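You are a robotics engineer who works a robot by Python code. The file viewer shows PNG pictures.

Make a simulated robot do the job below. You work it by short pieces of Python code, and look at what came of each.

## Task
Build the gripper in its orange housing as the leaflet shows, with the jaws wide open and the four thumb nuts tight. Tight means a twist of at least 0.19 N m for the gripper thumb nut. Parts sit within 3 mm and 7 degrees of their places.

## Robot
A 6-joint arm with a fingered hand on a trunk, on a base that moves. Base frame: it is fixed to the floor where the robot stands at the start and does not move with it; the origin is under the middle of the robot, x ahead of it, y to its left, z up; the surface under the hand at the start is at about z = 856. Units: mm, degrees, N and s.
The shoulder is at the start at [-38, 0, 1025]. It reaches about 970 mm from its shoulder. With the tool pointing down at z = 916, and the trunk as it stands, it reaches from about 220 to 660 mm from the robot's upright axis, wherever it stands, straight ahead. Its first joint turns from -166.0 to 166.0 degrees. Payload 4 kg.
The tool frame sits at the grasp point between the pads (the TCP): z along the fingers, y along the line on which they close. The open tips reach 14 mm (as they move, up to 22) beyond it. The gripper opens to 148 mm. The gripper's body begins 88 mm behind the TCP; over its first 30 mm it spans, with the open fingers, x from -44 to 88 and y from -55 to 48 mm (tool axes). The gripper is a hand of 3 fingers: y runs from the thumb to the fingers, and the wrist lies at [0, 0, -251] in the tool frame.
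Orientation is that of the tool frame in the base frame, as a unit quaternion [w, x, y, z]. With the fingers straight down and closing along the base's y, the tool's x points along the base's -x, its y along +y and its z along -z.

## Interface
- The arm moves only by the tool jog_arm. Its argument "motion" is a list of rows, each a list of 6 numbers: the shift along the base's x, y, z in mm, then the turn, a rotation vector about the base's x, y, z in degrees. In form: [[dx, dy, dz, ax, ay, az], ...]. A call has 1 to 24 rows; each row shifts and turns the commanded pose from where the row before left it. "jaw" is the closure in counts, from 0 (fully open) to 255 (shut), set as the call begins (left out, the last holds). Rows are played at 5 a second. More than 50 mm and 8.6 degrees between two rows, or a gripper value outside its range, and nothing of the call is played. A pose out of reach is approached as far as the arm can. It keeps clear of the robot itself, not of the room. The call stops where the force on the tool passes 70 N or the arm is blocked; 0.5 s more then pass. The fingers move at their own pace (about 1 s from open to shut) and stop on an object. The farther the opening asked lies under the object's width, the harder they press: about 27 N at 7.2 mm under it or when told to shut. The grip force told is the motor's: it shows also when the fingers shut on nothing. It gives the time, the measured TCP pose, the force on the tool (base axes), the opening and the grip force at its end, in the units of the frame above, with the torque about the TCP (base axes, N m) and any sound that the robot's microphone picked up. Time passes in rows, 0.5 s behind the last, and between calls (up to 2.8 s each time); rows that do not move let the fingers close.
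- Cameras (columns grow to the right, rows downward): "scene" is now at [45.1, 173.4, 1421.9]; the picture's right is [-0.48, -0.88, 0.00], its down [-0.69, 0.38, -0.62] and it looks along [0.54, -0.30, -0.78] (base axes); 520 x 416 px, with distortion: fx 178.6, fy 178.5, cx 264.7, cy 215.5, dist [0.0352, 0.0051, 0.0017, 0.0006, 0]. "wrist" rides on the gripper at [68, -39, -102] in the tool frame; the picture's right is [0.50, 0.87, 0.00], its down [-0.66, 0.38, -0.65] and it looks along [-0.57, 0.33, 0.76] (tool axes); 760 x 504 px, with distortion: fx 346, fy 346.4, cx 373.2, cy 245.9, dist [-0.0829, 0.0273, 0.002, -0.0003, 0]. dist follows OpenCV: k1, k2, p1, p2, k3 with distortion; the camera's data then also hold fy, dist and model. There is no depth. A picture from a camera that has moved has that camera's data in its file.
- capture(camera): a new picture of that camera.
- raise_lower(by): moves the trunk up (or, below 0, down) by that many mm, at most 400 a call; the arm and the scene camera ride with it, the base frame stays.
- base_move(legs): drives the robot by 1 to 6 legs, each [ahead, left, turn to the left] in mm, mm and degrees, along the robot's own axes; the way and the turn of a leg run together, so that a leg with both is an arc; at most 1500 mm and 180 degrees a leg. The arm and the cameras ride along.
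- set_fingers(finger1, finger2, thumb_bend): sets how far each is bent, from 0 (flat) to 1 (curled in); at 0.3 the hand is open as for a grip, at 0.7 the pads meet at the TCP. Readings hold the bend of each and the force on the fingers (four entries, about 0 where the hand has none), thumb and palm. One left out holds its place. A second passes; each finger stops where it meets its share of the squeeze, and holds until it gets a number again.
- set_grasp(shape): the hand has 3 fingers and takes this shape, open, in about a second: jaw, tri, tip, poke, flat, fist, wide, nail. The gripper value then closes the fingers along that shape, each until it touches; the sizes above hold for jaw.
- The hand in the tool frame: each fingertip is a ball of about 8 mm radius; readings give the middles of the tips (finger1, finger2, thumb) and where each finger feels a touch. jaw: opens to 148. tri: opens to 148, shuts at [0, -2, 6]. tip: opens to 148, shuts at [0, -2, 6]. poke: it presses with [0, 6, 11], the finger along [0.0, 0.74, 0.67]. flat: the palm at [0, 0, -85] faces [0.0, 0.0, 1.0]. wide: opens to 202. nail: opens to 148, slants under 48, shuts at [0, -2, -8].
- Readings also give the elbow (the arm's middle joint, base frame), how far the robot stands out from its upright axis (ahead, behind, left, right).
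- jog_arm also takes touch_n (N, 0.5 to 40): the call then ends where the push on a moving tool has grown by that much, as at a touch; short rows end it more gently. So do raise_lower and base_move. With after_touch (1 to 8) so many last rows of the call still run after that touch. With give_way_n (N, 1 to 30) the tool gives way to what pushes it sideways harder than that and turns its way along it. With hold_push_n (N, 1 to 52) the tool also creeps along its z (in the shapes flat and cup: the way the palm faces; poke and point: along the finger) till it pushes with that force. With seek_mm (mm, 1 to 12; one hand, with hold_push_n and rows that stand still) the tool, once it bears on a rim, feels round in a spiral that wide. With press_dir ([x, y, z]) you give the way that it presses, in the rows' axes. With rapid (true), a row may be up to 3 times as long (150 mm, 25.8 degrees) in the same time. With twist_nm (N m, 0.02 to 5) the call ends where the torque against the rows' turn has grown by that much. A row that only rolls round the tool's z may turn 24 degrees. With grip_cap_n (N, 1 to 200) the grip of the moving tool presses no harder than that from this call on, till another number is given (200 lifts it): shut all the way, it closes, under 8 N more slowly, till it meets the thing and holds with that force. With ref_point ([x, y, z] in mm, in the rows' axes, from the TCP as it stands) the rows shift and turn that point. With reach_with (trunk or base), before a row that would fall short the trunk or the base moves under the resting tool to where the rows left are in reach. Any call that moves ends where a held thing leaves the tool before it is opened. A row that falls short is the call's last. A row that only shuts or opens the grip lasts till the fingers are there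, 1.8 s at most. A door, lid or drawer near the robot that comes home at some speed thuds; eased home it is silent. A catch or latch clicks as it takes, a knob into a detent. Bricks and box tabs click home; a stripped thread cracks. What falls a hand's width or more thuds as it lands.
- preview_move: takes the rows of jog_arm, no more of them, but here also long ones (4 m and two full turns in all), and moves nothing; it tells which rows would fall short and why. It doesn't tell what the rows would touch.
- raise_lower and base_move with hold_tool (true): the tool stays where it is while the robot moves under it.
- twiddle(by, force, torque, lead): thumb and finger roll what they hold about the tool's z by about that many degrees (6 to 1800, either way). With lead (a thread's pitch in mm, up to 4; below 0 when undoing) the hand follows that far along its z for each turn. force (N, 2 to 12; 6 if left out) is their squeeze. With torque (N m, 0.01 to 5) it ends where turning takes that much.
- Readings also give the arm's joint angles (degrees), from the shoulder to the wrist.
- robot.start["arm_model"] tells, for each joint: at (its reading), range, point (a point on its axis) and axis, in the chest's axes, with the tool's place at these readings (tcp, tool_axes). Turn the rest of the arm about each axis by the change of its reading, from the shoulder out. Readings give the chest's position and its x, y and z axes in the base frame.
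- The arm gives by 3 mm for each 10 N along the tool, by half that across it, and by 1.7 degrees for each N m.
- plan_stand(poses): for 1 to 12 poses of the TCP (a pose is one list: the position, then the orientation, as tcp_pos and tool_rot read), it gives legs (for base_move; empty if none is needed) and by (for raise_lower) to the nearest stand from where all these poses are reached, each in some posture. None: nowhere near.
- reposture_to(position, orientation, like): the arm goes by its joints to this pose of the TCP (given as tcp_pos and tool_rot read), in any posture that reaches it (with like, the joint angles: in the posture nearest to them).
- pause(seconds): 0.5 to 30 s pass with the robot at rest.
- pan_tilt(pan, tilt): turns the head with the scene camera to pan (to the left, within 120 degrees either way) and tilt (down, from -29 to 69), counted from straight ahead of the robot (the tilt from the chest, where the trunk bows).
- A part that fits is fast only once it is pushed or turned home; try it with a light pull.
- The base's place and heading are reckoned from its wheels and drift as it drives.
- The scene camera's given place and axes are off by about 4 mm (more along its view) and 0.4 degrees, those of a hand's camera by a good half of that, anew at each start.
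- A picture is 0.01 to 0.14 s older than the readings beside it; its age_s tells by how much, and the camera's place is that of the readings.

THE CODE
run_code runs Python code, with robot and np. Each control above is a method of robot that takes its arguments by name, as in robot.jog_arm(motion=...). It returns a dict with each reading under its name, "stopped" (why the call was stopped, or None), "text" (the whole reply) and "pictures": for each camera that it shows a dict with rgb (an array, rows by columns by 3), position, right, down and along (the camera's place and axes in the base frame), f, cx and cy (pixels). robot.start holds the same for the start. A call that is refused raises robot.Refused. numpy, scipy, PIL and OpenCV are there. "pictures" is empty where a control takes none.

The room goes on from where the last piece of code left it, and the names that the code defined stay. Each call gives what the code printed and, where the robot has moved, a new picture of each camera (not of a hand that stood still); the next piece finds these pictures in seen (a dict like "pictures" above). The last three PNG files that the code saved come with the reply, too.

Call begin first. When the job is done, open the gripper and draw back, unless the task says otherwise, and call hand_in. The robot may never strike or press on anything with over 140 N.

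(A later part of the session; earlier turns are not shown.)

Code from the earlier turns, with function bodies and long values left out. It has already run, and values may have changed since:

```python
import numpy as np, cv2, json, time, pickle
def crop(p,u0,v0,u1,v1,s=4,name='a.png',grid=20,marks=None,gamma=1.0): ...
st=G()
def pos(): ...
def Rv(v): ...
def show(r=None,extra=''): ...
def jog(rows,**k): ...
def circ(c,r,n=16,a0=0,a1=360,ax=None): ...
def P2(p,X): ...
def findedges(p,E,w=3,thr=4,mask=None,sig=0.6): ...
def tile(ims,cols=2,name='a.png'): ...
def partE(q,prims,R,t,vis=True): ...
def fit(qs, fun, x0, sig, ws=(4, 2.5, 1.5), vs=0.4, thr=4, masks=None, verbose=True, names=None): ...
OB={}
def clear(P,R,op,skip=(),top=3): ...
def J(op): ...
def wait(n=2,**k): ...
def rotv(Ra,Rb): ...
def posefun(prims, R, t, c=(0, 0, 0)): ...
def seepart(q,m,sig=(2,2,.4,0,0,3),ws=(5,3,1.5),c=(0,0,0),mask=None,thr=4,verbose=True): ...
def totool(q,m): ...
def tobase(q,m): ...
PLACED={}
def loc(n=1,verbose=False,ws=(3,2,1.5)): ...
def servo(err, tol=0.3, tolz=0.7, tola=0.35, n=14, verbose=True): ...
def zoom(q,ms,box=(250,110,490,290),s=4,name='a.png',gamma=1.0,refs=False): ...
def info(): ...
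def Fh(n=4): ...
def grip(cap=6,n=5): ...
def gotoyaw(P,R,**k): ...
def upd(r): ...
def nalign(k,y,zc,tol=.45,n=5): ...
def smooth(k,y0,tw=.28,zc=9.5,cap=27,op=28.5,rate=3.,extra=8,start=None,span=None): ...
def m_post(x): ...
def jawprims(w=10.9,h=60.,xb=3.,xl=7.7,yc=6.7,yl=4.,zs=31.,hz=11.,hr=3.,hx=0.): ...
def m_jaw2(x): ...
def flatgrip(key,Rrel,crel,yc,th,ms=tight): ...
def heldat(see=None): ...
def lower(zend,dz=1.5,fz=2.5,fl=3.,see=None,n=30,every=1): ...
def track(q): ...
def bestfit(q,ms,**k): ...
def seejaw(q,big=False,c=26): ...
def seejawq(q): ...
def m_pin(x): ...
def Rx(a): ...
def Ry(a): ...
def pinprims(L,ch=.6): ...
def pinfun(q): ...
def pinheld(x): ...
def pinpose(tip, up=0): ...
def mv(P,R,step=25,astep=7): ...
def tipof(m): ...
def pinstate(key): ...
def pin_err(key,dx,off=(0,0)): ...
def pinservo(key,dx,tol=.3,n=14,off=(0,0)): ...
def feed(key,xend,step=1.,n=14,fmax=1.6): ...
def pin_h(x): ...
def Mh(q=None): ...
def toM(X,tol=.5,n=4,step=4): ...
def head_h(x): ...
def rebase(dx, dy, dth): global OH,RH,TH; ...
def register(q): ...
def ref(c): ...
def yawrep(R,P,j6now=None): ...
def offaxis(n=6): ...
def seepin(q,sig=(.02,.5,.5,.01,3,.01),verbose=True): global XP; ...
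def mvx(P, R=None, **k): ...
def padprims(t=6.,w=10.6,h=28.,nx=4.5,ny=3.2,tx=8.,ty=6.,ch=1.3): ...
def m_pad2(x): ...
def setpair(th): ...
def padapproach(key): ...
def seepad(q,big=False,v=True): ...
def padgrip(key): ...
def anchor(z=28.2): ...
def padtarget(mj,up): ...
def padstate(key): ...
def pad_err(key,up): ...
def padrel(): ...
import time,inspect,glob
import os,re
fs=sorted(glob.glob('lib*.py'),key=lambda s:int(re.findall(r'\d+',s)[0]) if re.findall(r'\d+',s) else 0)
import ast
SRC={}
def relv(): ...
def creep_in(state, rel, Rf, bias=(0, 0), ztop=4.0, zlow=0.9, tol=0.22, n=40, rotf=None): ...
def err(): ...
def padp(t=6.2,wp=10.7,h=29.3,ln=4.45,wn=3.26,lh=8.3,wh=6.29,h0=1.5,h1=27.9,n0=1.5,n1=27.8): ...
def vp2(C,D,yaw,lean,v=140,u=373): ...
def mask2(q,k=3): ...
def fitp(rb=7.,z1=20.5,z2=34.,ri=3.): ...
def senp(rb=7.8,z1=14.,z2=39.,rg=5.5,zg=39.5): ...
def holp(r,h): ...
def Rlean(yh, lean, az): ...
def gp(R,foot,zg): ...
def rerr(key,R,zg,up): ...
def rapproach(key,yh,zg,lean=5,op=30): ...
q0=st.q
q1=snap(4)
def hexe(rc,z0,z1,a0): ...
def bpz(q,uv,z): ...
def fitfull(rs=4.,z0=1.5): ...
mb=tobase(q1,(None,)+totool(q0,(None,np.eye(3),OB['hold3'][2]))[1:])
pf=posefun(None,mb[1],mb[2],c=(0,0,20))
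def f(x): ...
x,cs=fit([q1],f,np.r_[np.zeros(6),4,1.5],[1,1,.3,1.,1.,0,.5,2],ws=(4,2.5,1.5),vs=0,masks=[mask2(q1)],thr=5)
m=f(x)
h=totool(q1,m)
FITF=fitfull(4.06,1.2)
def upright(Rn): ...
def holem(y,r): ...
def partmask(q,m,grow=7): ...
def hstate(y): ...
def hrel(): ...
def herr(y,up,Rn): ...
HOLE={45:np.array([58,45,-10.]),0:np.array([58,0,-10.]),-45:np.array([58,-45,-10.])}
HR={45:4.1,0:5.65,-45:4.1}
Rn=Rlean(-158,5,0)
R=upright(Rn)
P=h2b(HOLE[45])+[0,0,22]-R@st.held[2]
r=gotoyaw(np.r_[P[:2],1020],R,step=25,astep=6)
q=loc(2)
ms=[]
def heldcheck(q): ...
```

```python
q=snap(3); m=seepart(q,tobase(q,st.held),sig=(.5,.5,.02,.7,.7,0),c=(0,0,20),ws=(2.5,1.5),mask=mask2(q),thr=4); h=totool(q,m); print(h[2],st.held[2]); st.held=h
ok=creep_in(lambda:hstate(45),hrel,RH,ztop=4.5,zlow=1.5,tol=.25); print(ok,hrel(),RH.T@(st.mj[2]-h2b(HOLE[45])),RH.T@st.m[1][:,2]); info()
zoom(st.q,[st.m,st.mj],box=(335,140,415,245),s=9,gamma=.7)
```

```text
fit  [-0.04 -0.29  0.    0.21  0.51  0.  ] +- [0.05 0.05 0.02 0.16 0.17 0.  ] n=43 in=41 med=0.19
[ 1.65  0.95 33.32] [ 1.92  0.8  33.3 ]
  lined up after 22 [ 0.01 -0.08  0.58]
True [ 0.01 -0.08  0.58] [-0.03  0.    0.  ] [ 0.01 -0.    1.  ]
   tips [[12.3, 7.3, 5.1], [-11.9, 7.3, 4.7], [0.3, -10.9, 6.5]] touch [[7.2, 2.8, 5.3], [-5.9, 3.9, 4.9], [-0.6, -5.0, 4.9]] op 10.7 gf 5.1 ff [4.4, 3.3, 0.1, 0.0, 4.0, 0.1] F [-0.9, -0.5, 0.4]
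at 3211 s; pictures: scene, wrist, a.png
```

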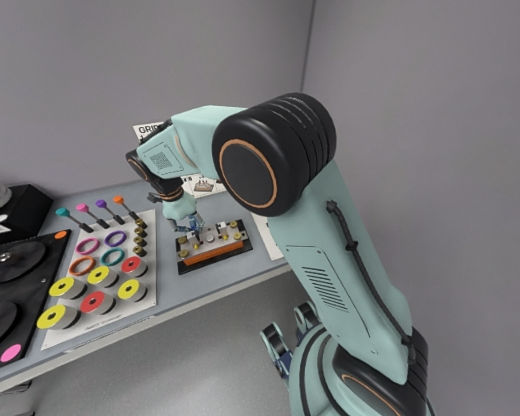

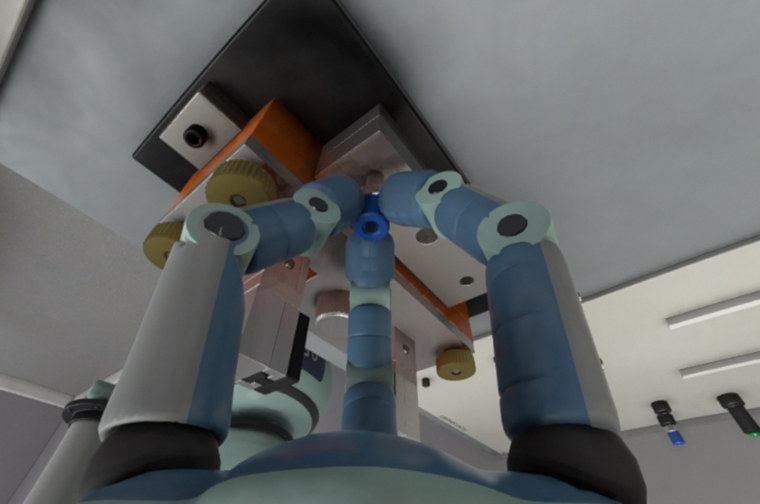

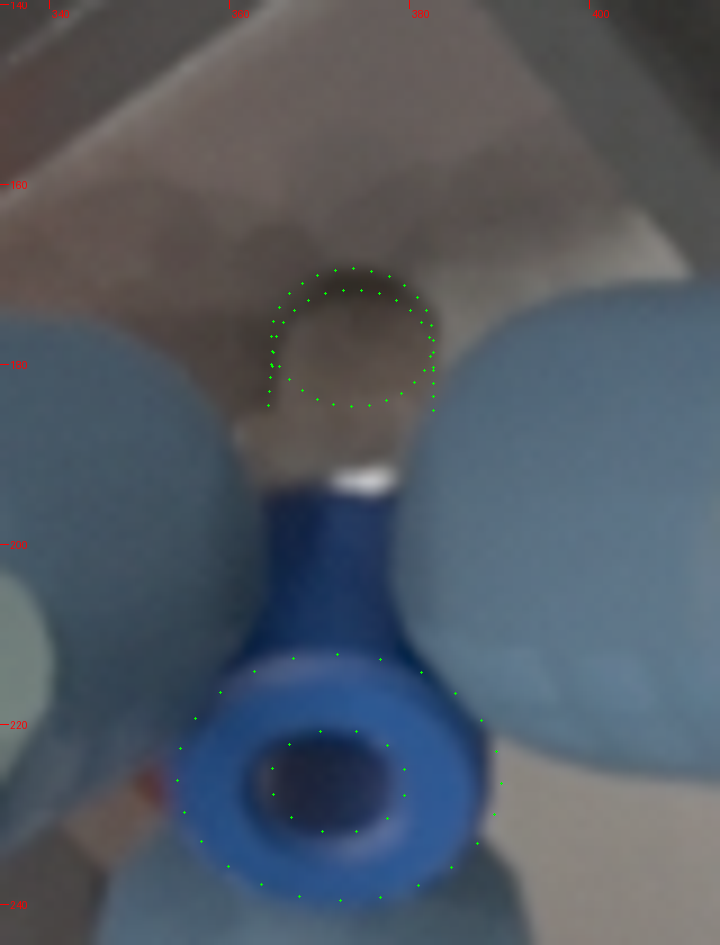

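```python
q=loc(3); m=seepart(q,tobase(q,st.held),sig=(.7,.7,.02,2,2,0),c=(0,0,20),ws=(3,2,1.5),mask=mask2(q),thr=3); h=totool(q,m); print(h[2],st.held[2],RH.T@m[1][:,2],b2h(m[2])); st.held=h
ims=[zoom(q,[m,st.mj],box=(335,140,415,245),s=7,gamma=.6,name=None)]
r=jog([[0,0,-1.5]]*5,touch_n=3); show(); info()
q=loc(3); m=seepart(q,tobase(q,st.held),sig=(1,1,1,3,3,0),c=(0,0,20),ws=(4,2,1.5),mask=mask2(q),thr=3); print(totool(q,m)[2],RH.T@m[1][:,2],b2h(m[2]))
ims.append(zoom(q,[m,st.mj],box=(335,140,415,245),s=7,gamma=.6,name=None)); tile(ims,2,'a.png')
```

```text
fit  [ 0.29  0.57  0.    0.44 -2.57  0.  ] +- [0.05 0.05 0.02 0.18 0.18 0.  ] n=46 in=30 med=0.19
[ 2.99  0.55 33.22] [ 1.65  0.95 33.32] [-0.04 -0.02  1.  ] [59.07 45.79 -9.42]
 t=3212 P [464.6, 224.7, 920.5] yaw -164.9 z [-0.058, -0.018, -0.998] F [0.1, 0.1, 0.0] T [0.02, 0.0, 0.0] op 10.7 gf 4.8 ff [4.2, 3.4, 0.0, 0.1, 4.4, 0.1]  
   tips [[12.3, 7.3, 5.1], [-11.9, 7.3, 4.7], [0.3, -10.9, 6.5]] touch [[6.9, 3.1, 5.4], [-5.9, 3.1, 4.7], [-0.4, -5.2, 5.8]] op 10.7 gf 4.8 ff [4.2, 3.4, 0.0, 0.1, 4.4, 0.1] F [0.1, 0.1, 0.0]
  fit  [ 0.41 -0.3   0.7  -1.65  0.15  0.  ] +- [0.31 0.29 0.57 0.31 0.28 0.  ] n=30 in=25 med=0.27
[ 3.06  1.49 32.52] [-0.04  0.01  1.  ] [ 60.19  44.64 -15.45]
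at 3212 s; pictures: scene, wrist, a.png
```

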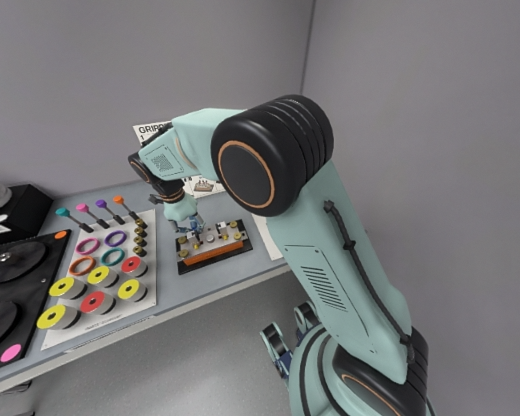

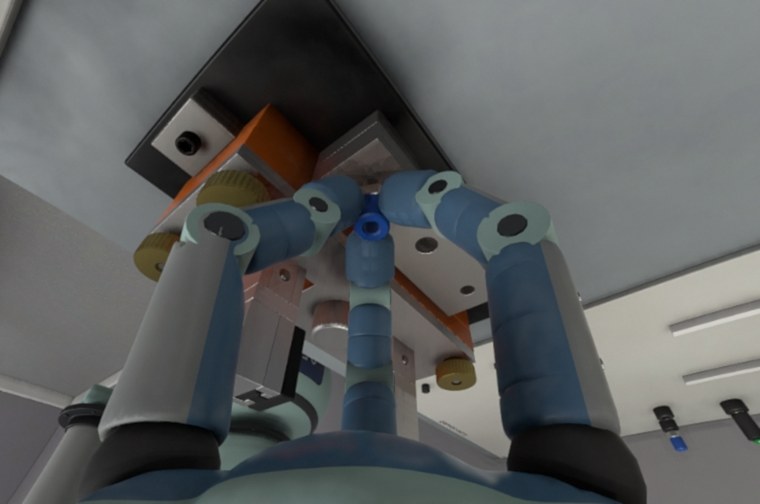

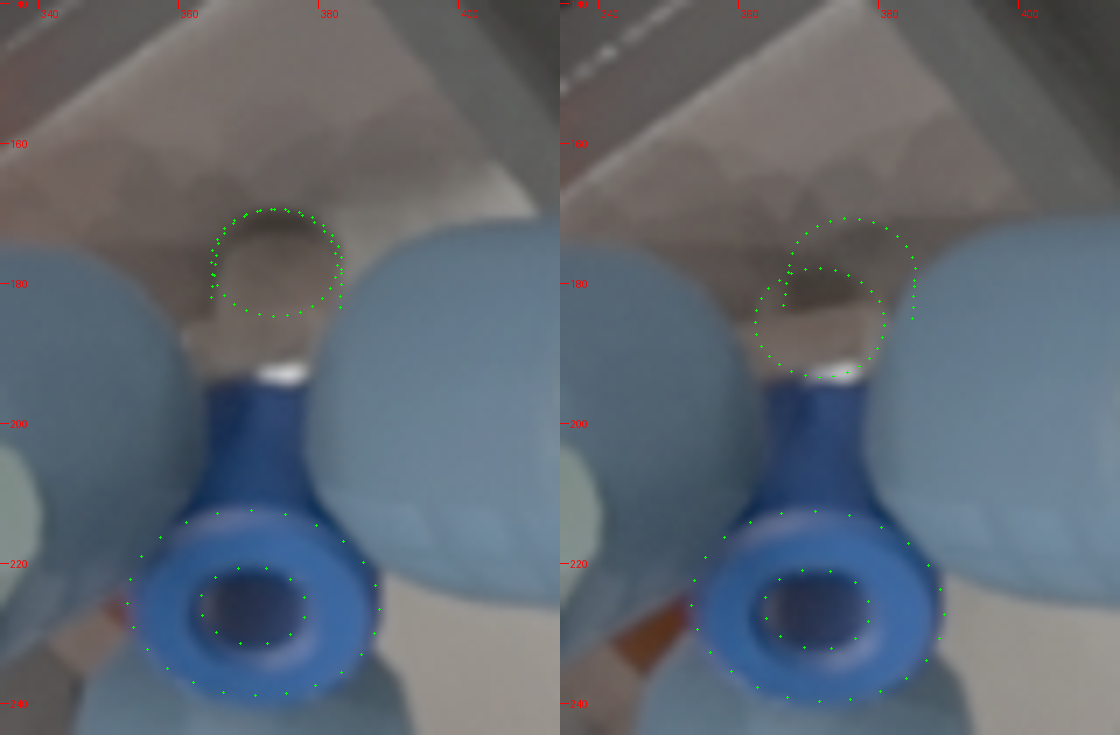

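```python
wait(4,jaw=J(21)); show(); info(); st.held=None
FITS=[('c',0,0,21.5,33.7,6.9,(0,24,6)),('e',circ([0,0,33.7],2.9,12)),('C',0,0,14,21.5,7.7)]
def depth_of(q,prims,y,zs=np.arange(-26,-12,1.)):
    best=[]
    for z in zs:
        m=(prims,np.eye(3),h2b([58,y,z])); E,v=partE(q,*m); pt,n,ok,b=findedges(q,E,w=1.5,thr=4,mask=mask2(q)); best.append(((ok&v).sum(),z))
    z=max(best)[1]; m=seepart(q,(prims,np.eye(3),h2b([58,y,z])),sig=(.2,.2,3,0,0,0),ws=(2.5,1.5),mask=mask2(q),thr=4); return m
q=loc(3); m=depth_of(q,FITS,45); print(b2h(m[2]))
zoom(q,[m],box=(320,130,430,260),s=7,gamma=.6)
```

```text
t=3214 P [464.7, 224.7, 920.7] yaw -164.9 z [-0.056, -0.019, -0.998] F [0.1, 0.0, 0.6] T [-0.01, 0.0, 0.01] op 21.2 gf 0.0 ff [0.0, 0.0, 0.1, 0.0, 0.0, 0.0]  
   tips [[15.8, 8.7, 5.9], [-14.8, 8.7, 5.2], [0.6, -18.6, 6.2]] touch None op 21.2 gf 0.0 ff [0.0, 0.0, 0.1, 0.0, 0.0, 0.0] F [0.16, 0.22, 0.14]
  fit  [-0.05  0.16 -0.04  0.    0.    0.  ] +- [0.14 0.13 0.23 0.   0.   0.  ] n=45 in=42 med=0.18
[ 57.93  45.15 -23.04]
at 3214 s; pictures: scene, wrist, a.png
```

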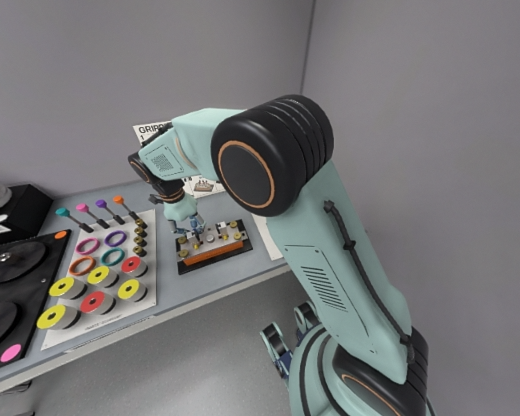

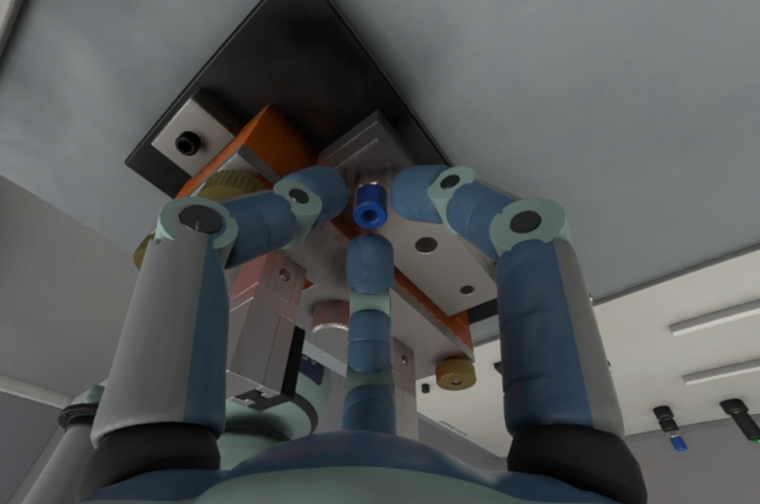

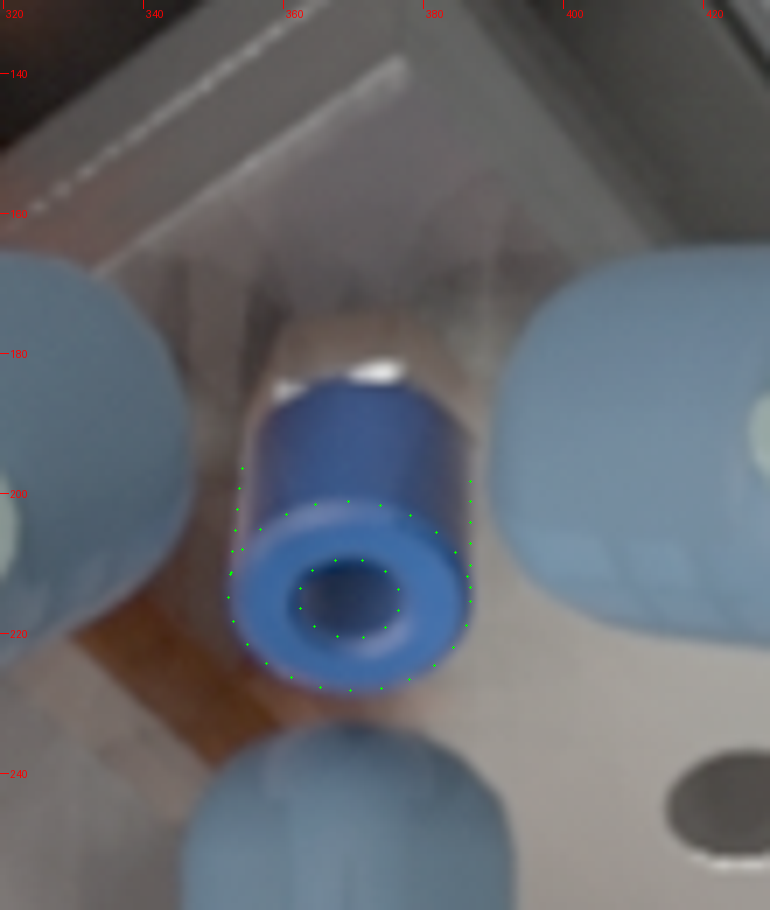

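```python
PLACED['fitL']=m; OB['fitL']=m
open('lib33.py','w').write('''
def presshome(key,ztop,Rn,F=12,prims=None):
    m=PLACED[key]; top=m[2]+[0,0,ztop]
    def err(up=7):
        q=loc(); st.q=q; return top+[0,0,up]-Rn@[0,0,14]-q['P'],rotv(Rn,q['R'])
    dp,rv=err(9); mv(pos()+[0,0,max(0,dp[2])],None,step=6)
    wait(1,jaw=255,grip_cap_n=20); wait(6); info()
    servo(err,tol=.5,tolz=1,tola=1,n=5); F0=Fh(4)
    r=jog([[0,0,-2]]*6,touch_n=3); show(); log=[]
    for i in range(14):
        Fz=(Fh(2)-F0); q=loc(); log.append((round(Fz[2],1),round(b2h(q['P'])[2],1)))
        if Fz[2]>F or np.hypot(*Fz[:2])>6: break
        r=jog([[0,0,-.8]])
    print('  (N, z)',log,Fz); info(); st.q=q
    jog([[0,0,3]]*2+[[0,0,6]]*2); wait(4,jaw=J(34),grip_cap_n=8)
''')
exec(open('lib33.py').read())
presshome('fitL',33.7,Rlean(-158,3,0))
q=loc(3); m=depth_of(q,FITS,45); print(b2h(m[2])); 
tile([zoom(q,[m],box=(320,100,430,230),s=6,gamma=.6,name=None),crop(st.q,320,130,430,260,s=6,gamma=.6,name=None)],2,'a.png')
```

```text
tips [[4.0, 3.9, 6.2], [-5.3, 4.5, 6.4], [0.4, -4.4, 6.0]] touch None op 0.0 gf 19.6 ff [0.0, 0.0, 0.0, 0.1, 0.0, 0.0] F [-0.14, -0.1, 0.13]
  servo [1.5, 0.84, 0.94, 0.33] left [ 0.08 -0.32 -0.72  0.04 -0.06  0.21]
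   NEW heard snap t 3221.3
   NEW stopped in row 6 the force on the tool changed by as much as was asked; the commanded pose now lies on the row's line, as far along as the tool got t 3221.3
 t=3221 P [464.2, 223.5, 927.9] yaw -165.4 z [-0.053, 0.007, -0.999] F [0.2, -0.1, 1.1] T [0.03, -0.04, -0.03] op 0.0 gf 19.9 ff [0.0, 0.0, 0.0, 0.1, 0.1, 0.1] STOP:stopped in row 6: the force on the tool changed by as much as was asked; the commanded pose now lies on the row's line, as far along as the tool got SOUND:['snap']
  (N, z) [(np.float64(0.3), np.float64(25.2)), (np.float64(2.1), np.float64(25.0)), (np.float64(4.6), np.float64(25.0)), (np.float64(6.9), np.float64(25.0)), (np.float64(6.4), np.float64(25.0)), (np.float64(9.0), np.float64(24.9)), (np.float64(11.3), np.float64(24.9)), (np.float64(11.1), np.float64(24.9)), (np.float64(13.7), np.float64(24.8))] [ 2.04 -1.35 13.73]
   tips [[4.5, 2.9, 5.6], [-4.3, 4.2, 5.4], [0.4, -4.4, 6.0]] touch None op 0.0 gf 20.1 ff [0.0, 0.1, 0.1, 0.1, 0.0, 0.0] F [1.72, -1.61, 13.97]
  fit  [ 0.09 -0.04 -0.22  0.    0.    0.  ] +- [0.14 0.12 0.29 0.   0.   0.  ] n=47 in=41 med=0.13
[ 58.09  44.97 -23.22]
at 3232 s; pictures: scene, wrist, a.png
```

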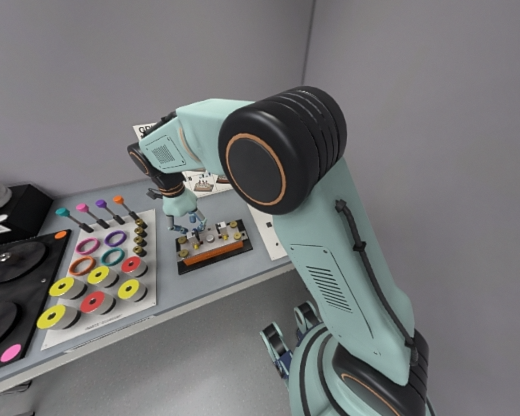

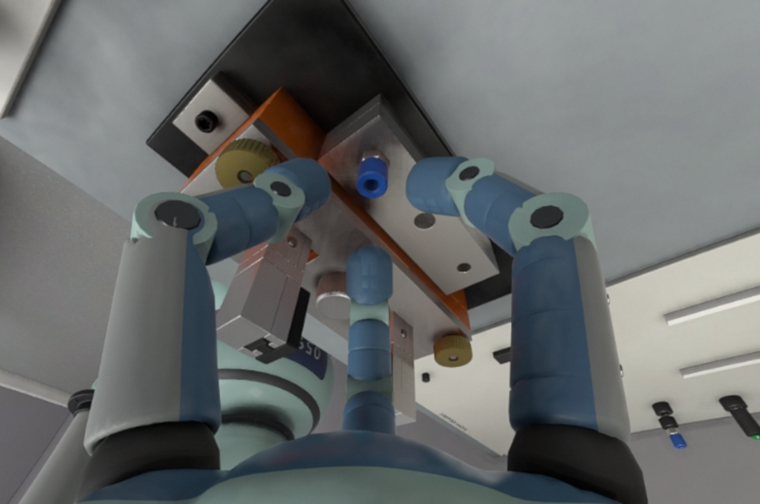

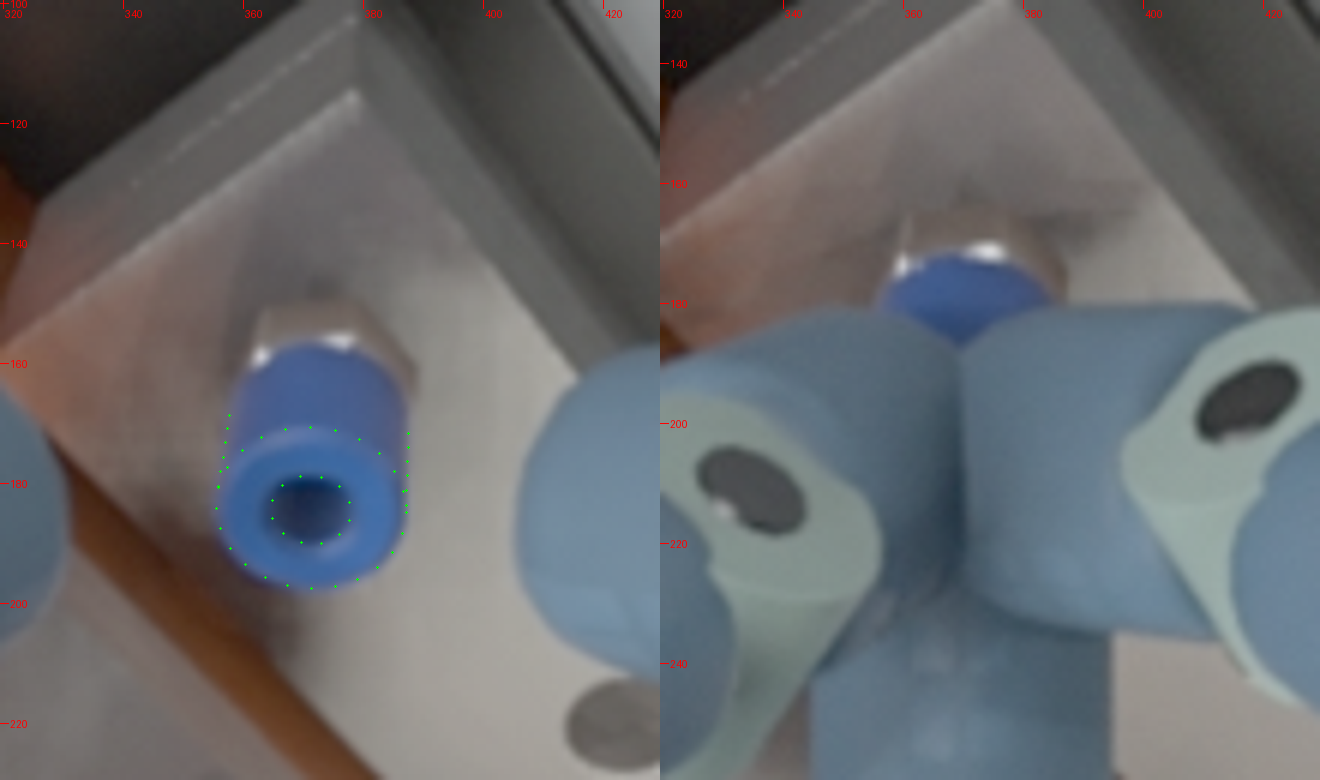

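```python
PLACED['fitL']=m; OB['fitL']=m
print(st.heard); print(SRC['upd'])
```

```text
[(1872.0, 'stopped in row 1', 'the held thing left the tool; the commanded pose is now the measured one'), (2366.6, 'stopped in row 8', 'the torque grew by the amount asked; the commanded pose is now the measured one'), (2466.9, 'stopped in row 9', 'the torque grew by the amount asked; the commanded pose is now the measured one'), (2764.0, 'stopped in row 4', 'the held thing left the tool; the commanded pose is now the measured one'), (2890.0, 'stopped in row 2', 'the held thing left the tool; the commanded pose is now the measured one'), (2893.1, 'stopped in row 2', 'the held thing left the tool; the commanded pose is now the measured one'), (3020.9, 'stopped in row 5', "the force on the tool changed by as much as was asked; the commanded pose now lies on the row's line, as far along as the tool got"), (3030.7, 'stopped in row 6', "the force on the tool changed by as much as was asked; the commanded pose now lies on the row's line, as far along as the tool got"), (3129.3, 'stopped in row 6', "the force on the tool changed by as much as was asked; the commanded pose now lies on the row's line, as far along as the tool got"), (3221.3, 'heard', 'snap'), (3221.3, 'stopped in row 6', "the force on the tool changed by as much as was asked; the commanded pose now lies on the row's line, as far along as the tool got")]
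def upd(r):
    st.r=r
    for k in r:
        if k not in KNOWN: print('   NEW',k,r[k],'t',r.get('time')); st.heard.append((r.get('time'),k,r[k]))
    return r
at 3232 s; pictures: none, as the robot has not moved
```

```python
for f in fs:
    t=open(f).read()
    names=[n.name for n in ast.parse(t).body if isinstance(n,ast.FunctionDef)]
    print(f,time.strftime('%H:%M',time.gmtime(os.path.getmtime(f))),names,'SOUND' in t,'heard' in t)
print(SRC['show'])
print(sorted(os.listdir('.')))
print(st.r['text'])
```

```text
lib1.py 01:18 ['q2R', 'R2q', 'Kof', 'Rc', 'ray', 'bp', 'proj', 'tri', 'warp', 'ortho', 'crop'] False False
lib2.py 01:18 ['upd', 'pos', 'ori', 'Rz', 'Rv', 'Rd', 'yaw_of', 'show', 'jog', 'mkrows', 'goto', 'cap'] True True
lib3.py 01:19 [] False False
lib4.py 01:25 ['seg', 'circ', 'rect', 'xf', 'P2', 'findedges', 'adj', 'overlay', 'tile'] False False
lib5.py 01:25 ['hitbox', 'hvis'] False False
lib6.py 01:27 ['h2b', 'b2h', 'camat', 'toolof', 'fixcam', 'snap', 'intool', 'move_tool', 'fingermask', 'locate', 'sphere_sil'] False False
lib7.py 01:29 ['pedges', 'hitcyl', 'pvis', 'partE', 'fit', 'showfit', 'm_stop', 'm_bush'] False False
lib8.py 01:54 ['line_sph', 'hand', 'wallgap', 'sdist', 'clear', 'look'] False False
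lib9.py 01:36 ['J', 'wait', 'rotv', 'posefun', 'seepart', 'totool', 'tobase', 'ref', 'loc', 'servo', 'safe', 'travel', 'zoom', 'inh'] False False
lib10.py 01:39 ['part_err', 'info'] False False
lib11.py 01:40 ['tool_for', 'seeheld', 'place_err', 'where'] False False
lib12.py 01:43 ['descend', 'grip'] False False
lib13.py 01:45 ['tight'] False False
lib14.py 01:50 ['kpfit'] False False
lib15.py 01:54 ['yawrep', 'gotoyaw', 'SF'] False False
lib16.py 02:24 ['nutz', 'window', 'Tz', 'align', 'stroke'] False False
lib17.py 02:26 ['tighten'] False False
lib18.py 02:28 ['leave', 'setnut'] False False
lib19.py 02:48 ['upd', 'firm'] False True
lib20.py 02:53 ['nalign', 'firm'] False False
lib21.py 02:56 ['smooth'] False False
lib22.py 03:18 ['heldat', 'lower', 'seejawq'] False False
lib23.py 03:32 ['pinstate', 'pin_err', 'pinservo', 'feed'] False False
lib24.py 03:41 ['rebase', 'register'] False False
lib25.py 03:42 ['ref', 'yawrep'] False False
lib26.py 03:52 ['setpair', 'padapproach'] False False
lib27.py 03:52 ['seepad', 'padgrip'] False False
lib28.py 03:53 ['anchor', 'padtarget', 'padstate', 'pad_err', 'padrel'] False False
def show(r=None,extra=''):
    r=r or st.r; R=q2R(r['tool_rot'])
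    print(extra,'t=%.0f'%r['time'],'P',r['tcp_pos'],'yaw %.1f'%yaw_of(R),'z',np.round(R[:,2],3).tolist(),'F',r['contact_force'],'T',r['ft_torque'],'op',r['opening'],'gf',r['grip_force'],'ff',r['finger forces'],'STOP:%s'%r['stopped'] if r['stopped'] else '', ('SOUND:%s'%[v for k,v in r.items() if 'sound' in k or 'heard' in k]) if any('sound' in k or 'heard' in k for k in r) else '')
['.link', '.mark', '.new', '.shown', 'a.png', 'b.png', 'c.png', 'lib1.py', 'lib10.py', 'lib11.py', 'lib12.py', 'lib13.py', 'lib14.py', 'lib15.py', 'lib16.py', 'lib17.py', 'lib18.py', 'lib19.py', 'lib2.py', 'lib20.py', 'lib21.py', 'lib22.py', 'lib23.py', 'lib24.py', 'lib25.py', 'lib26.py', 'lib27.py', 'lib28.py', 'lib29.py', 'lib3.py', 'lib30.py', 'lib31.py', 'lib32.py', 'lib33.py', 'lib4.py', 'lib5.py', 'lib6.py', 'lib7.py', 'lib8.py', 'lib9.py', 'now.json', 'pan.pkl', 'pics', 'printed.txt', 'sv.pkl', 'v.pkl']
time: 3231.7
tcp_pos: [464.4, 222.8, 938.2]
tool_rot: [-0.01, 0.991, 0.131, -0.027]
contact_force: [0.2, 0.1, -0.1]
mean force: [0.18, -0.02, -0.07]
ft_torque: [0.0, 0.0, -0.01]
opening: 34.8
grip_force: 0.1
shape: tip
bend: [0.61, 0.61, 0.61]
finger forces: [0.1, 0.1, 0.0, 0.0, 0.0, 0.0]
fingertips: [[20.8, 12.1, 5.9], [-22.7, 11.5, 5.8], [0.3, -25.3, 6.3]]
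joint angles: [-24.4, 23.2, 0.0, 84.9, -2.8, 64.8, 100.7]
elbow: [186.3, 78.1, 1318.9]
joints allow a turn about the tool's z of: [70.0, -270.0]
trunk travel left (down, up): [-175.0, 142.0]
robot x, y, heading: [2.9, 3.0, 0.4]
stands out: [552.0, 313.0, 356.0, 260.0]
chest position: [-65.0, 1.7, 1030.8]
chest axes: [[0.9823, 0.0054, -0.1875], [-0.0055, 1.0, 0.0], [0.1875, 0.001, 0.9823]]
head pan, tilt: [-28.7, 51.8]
at 3232 s; pictures: none, as the robot has not moved
```

```python
mv([pos()[0]+5,pos()[1],1020],None,step=15)
r=gotoyaw(np.array([470,-240,1020.]),Rlean(-53,6,90),step=30); assert not r['stopped']
RG=rapproach('fit2',-53,27.5,lean=6)
```

```text
[('hold3', 13.7), ('wall', 15.3), ('sheet', 17.1)]
  off [-0.23 -0.24 -0.01]
  off [ 0.65 -0.29 -0.01]
  off [-0.18 -0.5  -0.01]
  servo [1.4, 1.79, 1.1, 0.36, 1.29, 0.32] left [-0.08  0.31 -0.29 -0.3   0.39  0.17]
   tips [[19.2, 12.1, 6.2], [-20.6, 10.4, 5.7], [0.6, -23.5, 6.6]] touch None op 29.8 gf 0.0 ff [0.0, 0.0, 0.1, 0.0, 0.0, 0.0] F [0.2, -0.8, -0.6]
[ 2.59  1.55 33.63] [-0.01 -0.1  -1.  ]
at 3251 s; pictures: scene, wrist, a.png
```

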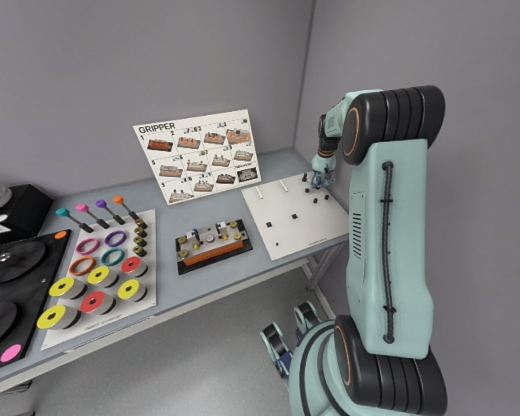

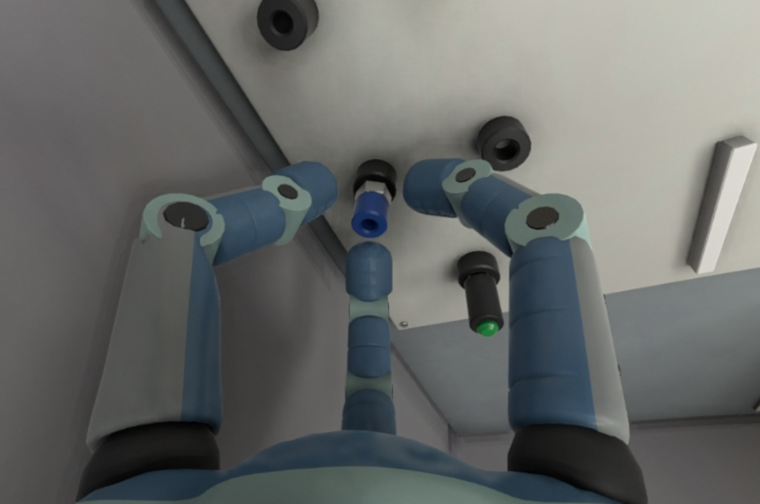

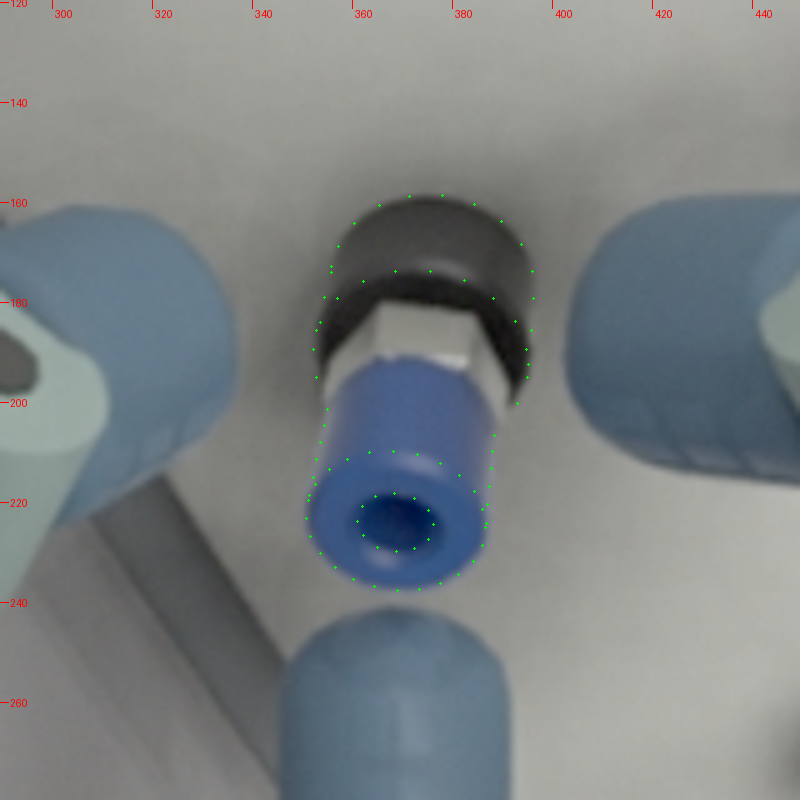

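```python
m=st.m; OB['hold4']=(holp(9.25,12.4),np.eye(3),m[2].copy()); q0=st.q
grip(5,7); OB.pop('fit2')
r=jog([[0,0,2]]*3+[[0,0,3.6]]*4,touch_n=6); show(); wait(1); info()
q1=snap(4)
mb=tobase(q1,(FITF,)+totool(q0,(None,np.eye(3),OB['hold4'][2]))[1:])
m=seepart(q1,mb,sig=(1,1,.3,1.5,1.5,0),c=(0,0,20),ws=(4,2.5,1.5),mask=mask2(q1),thr=5); h=totool(q1,m); st.held=h; print(h[2],h[1][:,2],m[1][:,2])
zoom(q1,[m],box=(340,150,405,245),s=10,gamma=.6)
print('grip centre in tool',h[2]+h[1][:,2]*27.5)
```

```text
t=3254 P [468.0, -325.1, 890.8] yaw -60.1 z [-0.008, -0.102, -0.995] F [0.3, 0.5, 0.5] T [0.03, 0.01, 0.01] op 10.1 gf 4.9 ff [4.1, 4.2, 0.0, 0.0, 4.2, 0.0]  
   tips [[11.7, 6.7, 5.6], [-11.1, 5.9, 5.6], [0.5, -11.9, 4.7]] touch [[6.8, 5.5, 5.9], [-6.9, 2.8, 6.0], [-0.1, -6.3, 5.3]] op 10.1 gf 4.9 ff [4.1, 4.2, 0.0, 0.0, 4.2, 0.0] F [0.02, -0.16, 0.05]
 t=3256 P [466.5, -324.7, 911.2] yaw -60.1 z [-0.008, -0.102, -0.995] F [-0.1, -0.3, 0.2] T [0.03, -0.01, -0.03] op 10.1 gf 4.9 ff [4.2, 4.2, 0.1, 0.0, 4.1, 0.1]  
   tips [[11.7, 6.7, 5.6], [-11.1, 5.9, 5.6], [0.5, -11.9, 4.7]] touch [[6.0, 5.1, 5.4], [-6.0, 2.7, 6.7], [0.3, -5.8, 4.6]] op 10.1 gf 5.4 ff [4.2, 4.3, 0.0, 0.0, 4.1, 0.0] F [0.36, 0.03, -0.58]
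  fit  [ 0.78  0.36  0.18 -1.54  2.79  0.  ] +- [0.16 0.13 0.27 0.15 0.18 0.  ] n=46 in=42 med=0.11
[ 2.51  1.28 33.43] [-0.08  0.   -1.  ] [0.05 0.03 1.  ]
grip centre in tool [0.22 1.31 6.03]
at 3256 s; pictures: scene, wrist, a.png
```

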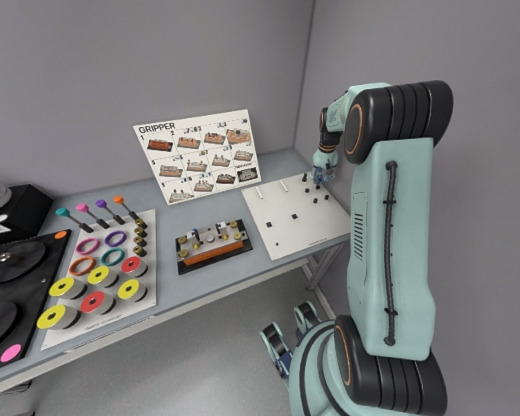

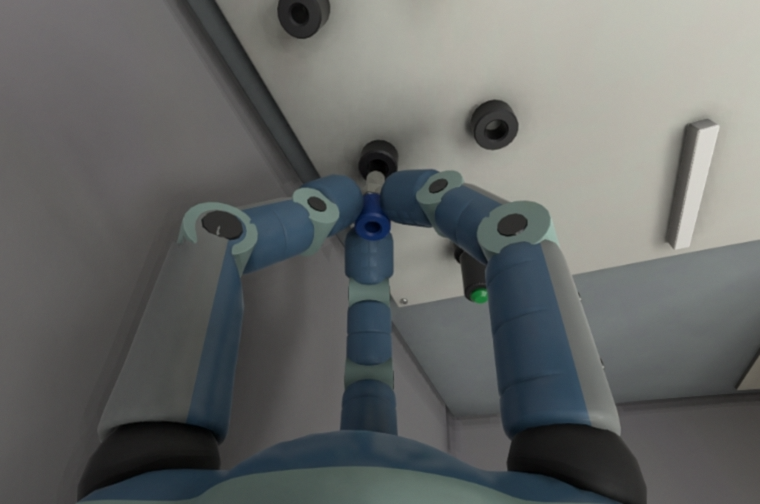

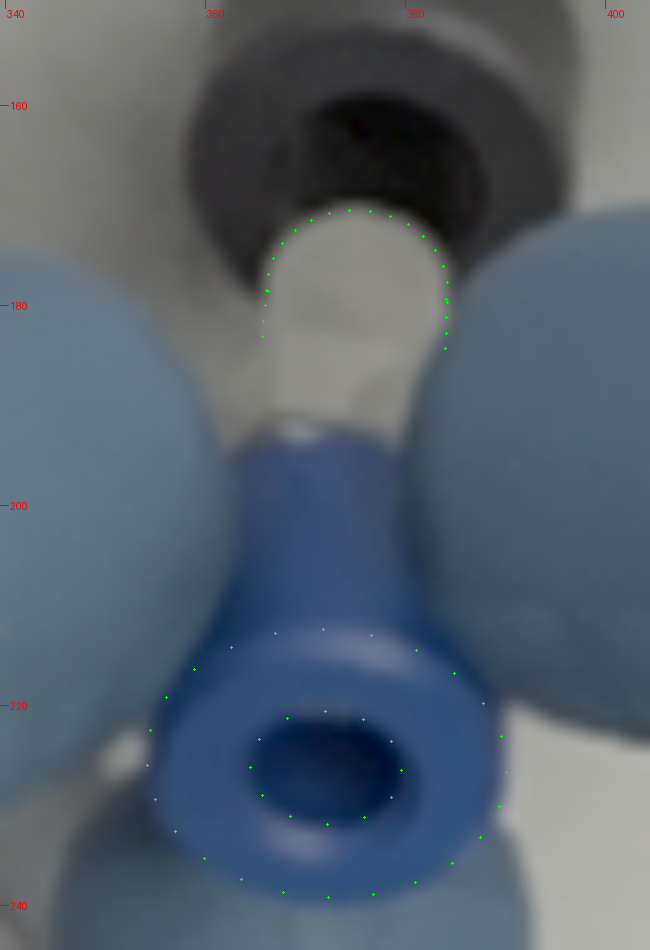

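```python
def bestyaw(y,op,rng_):
    o=[]
    for yh in rng_:
        R=upright(Rlean(yh,5,0)); P=h2b(HOLE[y])+[0,0,-7]-R@st.held[2]; o.append((clear(P,R,op+7,top=2),yh))
    b=max(o,key=lambda a:a[0][0][1]); print(b); return b[1]
yh=bestyaw(-45,14,range(-160,-125,2)); Rn=Rlean(yh,5,0)
R=upright(Rn); P=h2b(HOLE[-45])+[0,0,22]-R@st.held[2]; print(P,R[:,2],[clear(P+[0,0,d],R,14,top=1) for d in (0,20,40,60)])
mvx(pos()+[0,0,45],None,step=10); mvx(pos()+RH[:,1]*90+[0,0,60],None,step=18)
r=gotoyaw(np.r_[P[:2],1020],R,step=25,astep=6); assert not r['stopped']
mvx(P+[0,0,20],R,step=12); mvx(P,R,step=8); wait(1); info()
servo(herr(-45,14,Rn),tol=.6,tolz=1,tola=.6,n=5); print(hrel(),RH.T@(st.mj[2]-h2b(HOLE[-45])),st.q['fit'],heldcheck(st.q))
servo(herr(-45,7,Rn),tol=.5,tolz=1,tola=.6,n=5); print(hrel(),RH.T@(st.mj[2]-h2b(HOLE[-45])),st.q['fit'],heldcheck(st.q))
zoom(st.q,[st.m,st.mj],box=(335,140,415,245),s=9,gamma=.7); info()
```

```text
([('cover', 1.9), ('nFR', 2.1)], -146)
[451.35 136.14 948.21] [-0.07 -0.04 -1.  ] [[('padR', 21.0)], [('padR', 22.4)], [('padR', 28.9)], [('jawR', 41.1)]]
   tips [[12.1, 5.8, 5.6], [-9.6, 6.1, 5.7], [-0.3, -11.6, 6.3]] touch [[7.0, 4.0, 5.9], [-4.2, 2.5, 5.7], [0.9, -6.2, 4.6]] op 9.8 gf 4.6 ff [4.1, 4.4, 0.1, 0.0, 4.0, 0.0] F [0.18, 0.22, -0.18]
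  servo [1.36, 0.2] left [ 0.17  0.11  0.66  0.25 -0.3   0.3 ]
[-0.31 -0.3  13.35] [0.07 0.14 0.  ] (120, 89, 0.22590563977807698) (array([-0.02, -0.36, -0.  ]), array([ 0.01,  0.  , -0.  ]), array([ 0.4 , -0.27, -0.04]))
  servo [0.21, 0.64, 0.61, 0.45] left [ 0.1  -0.44  0.27 -0.15 -0.04 -0.28]
[-0.18  0.51  6.73] [0.06 0.2  0.  ] (112, 83, 0.2547725263388527) (array([ 0.07, -0.39, -0.01]), array([ 0.01,  0.  , -0.  ]), array([ 0.42, -0.25, -0.03]))
   tips [[12.1, 5.8, 5.6], [-9.6, 6.1, 5.7], [-0.3, -11.6, 6.3]] touch [[7.3, 4.5, 6.7], [-4.5, 2.5, 6.6], [1.3, -6.5, 4.7]] op 9.8 gf 4.6 ff [4.0, 4.3, 0.1, 0.0, 3.9, 0.1] F [-0.8, -0.1, 0.4]
at 3268 s; pictures: scene, wrist, a.png
```

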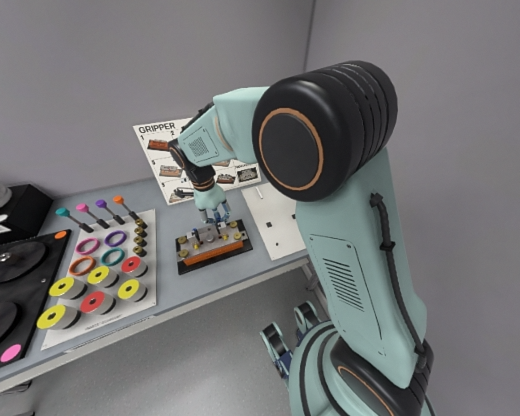

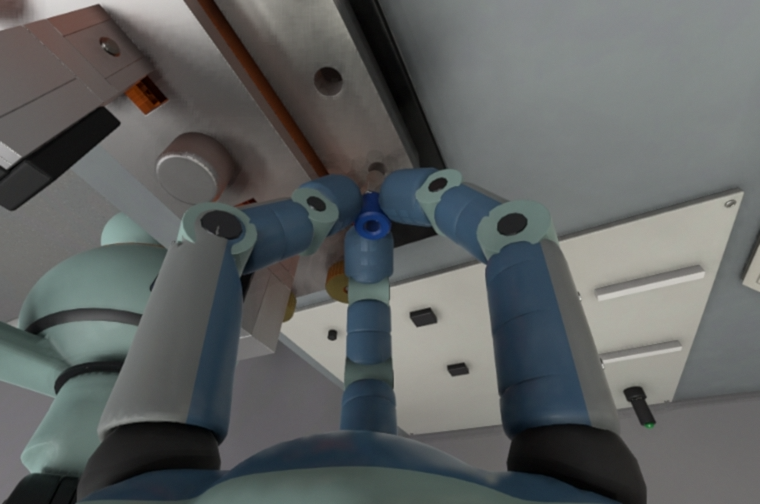

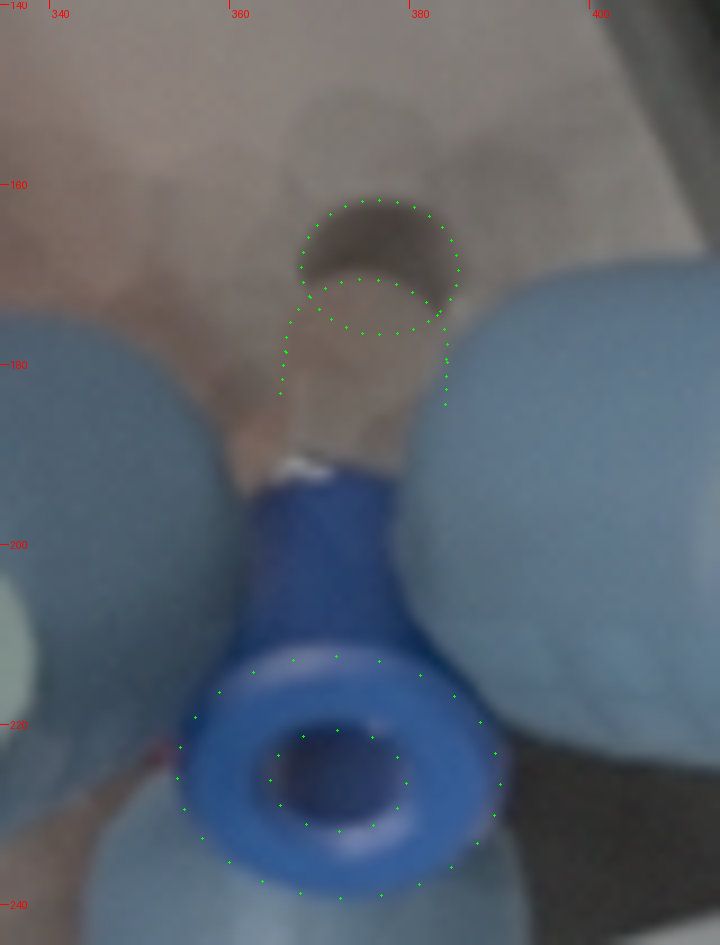

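```python
q=snap(3); m=seepart(q,tobase(q,st.held),sig=(.5,.5,.02,.7,.7,0),c=(0,0,20),ws=(2.5,1.5),mask=mask2(q),thr=4); h=totool(q,m); print(h[2],st.held[2]); st.held=h
ok=creep_in(lambda:hstate(-45),hrel,RH,ztop=5,zlow=2.4,tol=.3); print(ok,hrel(),RH.T@(st.mj[2]-h2b(HOLE[-45])),RH.T@st.m[1][:,2],heldcheck(st.q)); info()
ims=[zoom(st.q,[st.m,st.mj],box=(335,140,415,245),s=7,gamma=.7,name=None)]
if ok:
    d=hrel()[2]+6.5; r=jog([[0,0,-d/6]]*6,touch_n=3); show(); info()
    q=loc(3); m=tobase(q,st.held); print(b2h(m[2]),heldcheck(q))
    ims.append(zoom(q,[m,st.mj],box=(335,140,415,245),s=7,gamma=.6,name=None))
tile(ims,2,'a.png')
```

```text
fit  [ 0.08  0.42 -0.   -0.03  0.65  0.  ] +- [0.07 0.07 0.02 0.24 0.24 0.  ] n=30 in=26 med=0.22
[ 2.57  0.85 33.43] [ 2.51  1.28 33.43]
  lined up after 5 [0.06 0.26 1.85]
True [0.06 0.26 1.85] [0.11 0.12 0.  ] [ 0.01 -0.    1.  ] (array([-0.48,  0.1 ,  0.03]), array([ 0.02, -0.  , -0.  ]), array([ 0.16,  0.03, -0.01]))
   tips [[11.2, 7.4, 6.4], [-9.9, 5.0, 6.1], [-0.3, -11.6, 6.3]] touch [[7.2, 5.0, 6.2], [-4.3, 2.8, 6.3], [1.4, -6.2, 5.5]] op 9.8 gf 5.0 ff [4.1, 4.9, 0.1, 0.1, 4.0, 0.0] F [0.1, 0.4, 0.3]
 t=3272 P [452.2, 135.7, 920.2] yaw -153.0 z [-0.07, -0.035, -0.997] F [0.2, -0.2, -0.6] T [0.01, -0.03, 0.0] op 10.4 gf 5.1 ff [4.9, 4.6, 0.0, 0.0, 3.7, 0.0]  
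   tips [[11.4, 6.2, 5.1], [-9.7, 6.2, 4.9], [0.3, -11.7, 4.6]] touch [[6.8, 4.0, 6.1], [-4.9, 2.4, 4.6], [-0.1, -5.5, 5.3]] op 10.4 gf 5.1 ff [4.9, 4.6, 0.0, 0.0, 3.7, 0.0] F [0.2, -0.2, -0.6]
[ 57.62 -44.2  -16.34] (array([-0.24,  0.92,  0.01]), array([-0.  , -0.03,  0.  ]), array([-0.31, -0.03,  0.03]))
at 3272 s; pictures: scene, wrist, a.png
```

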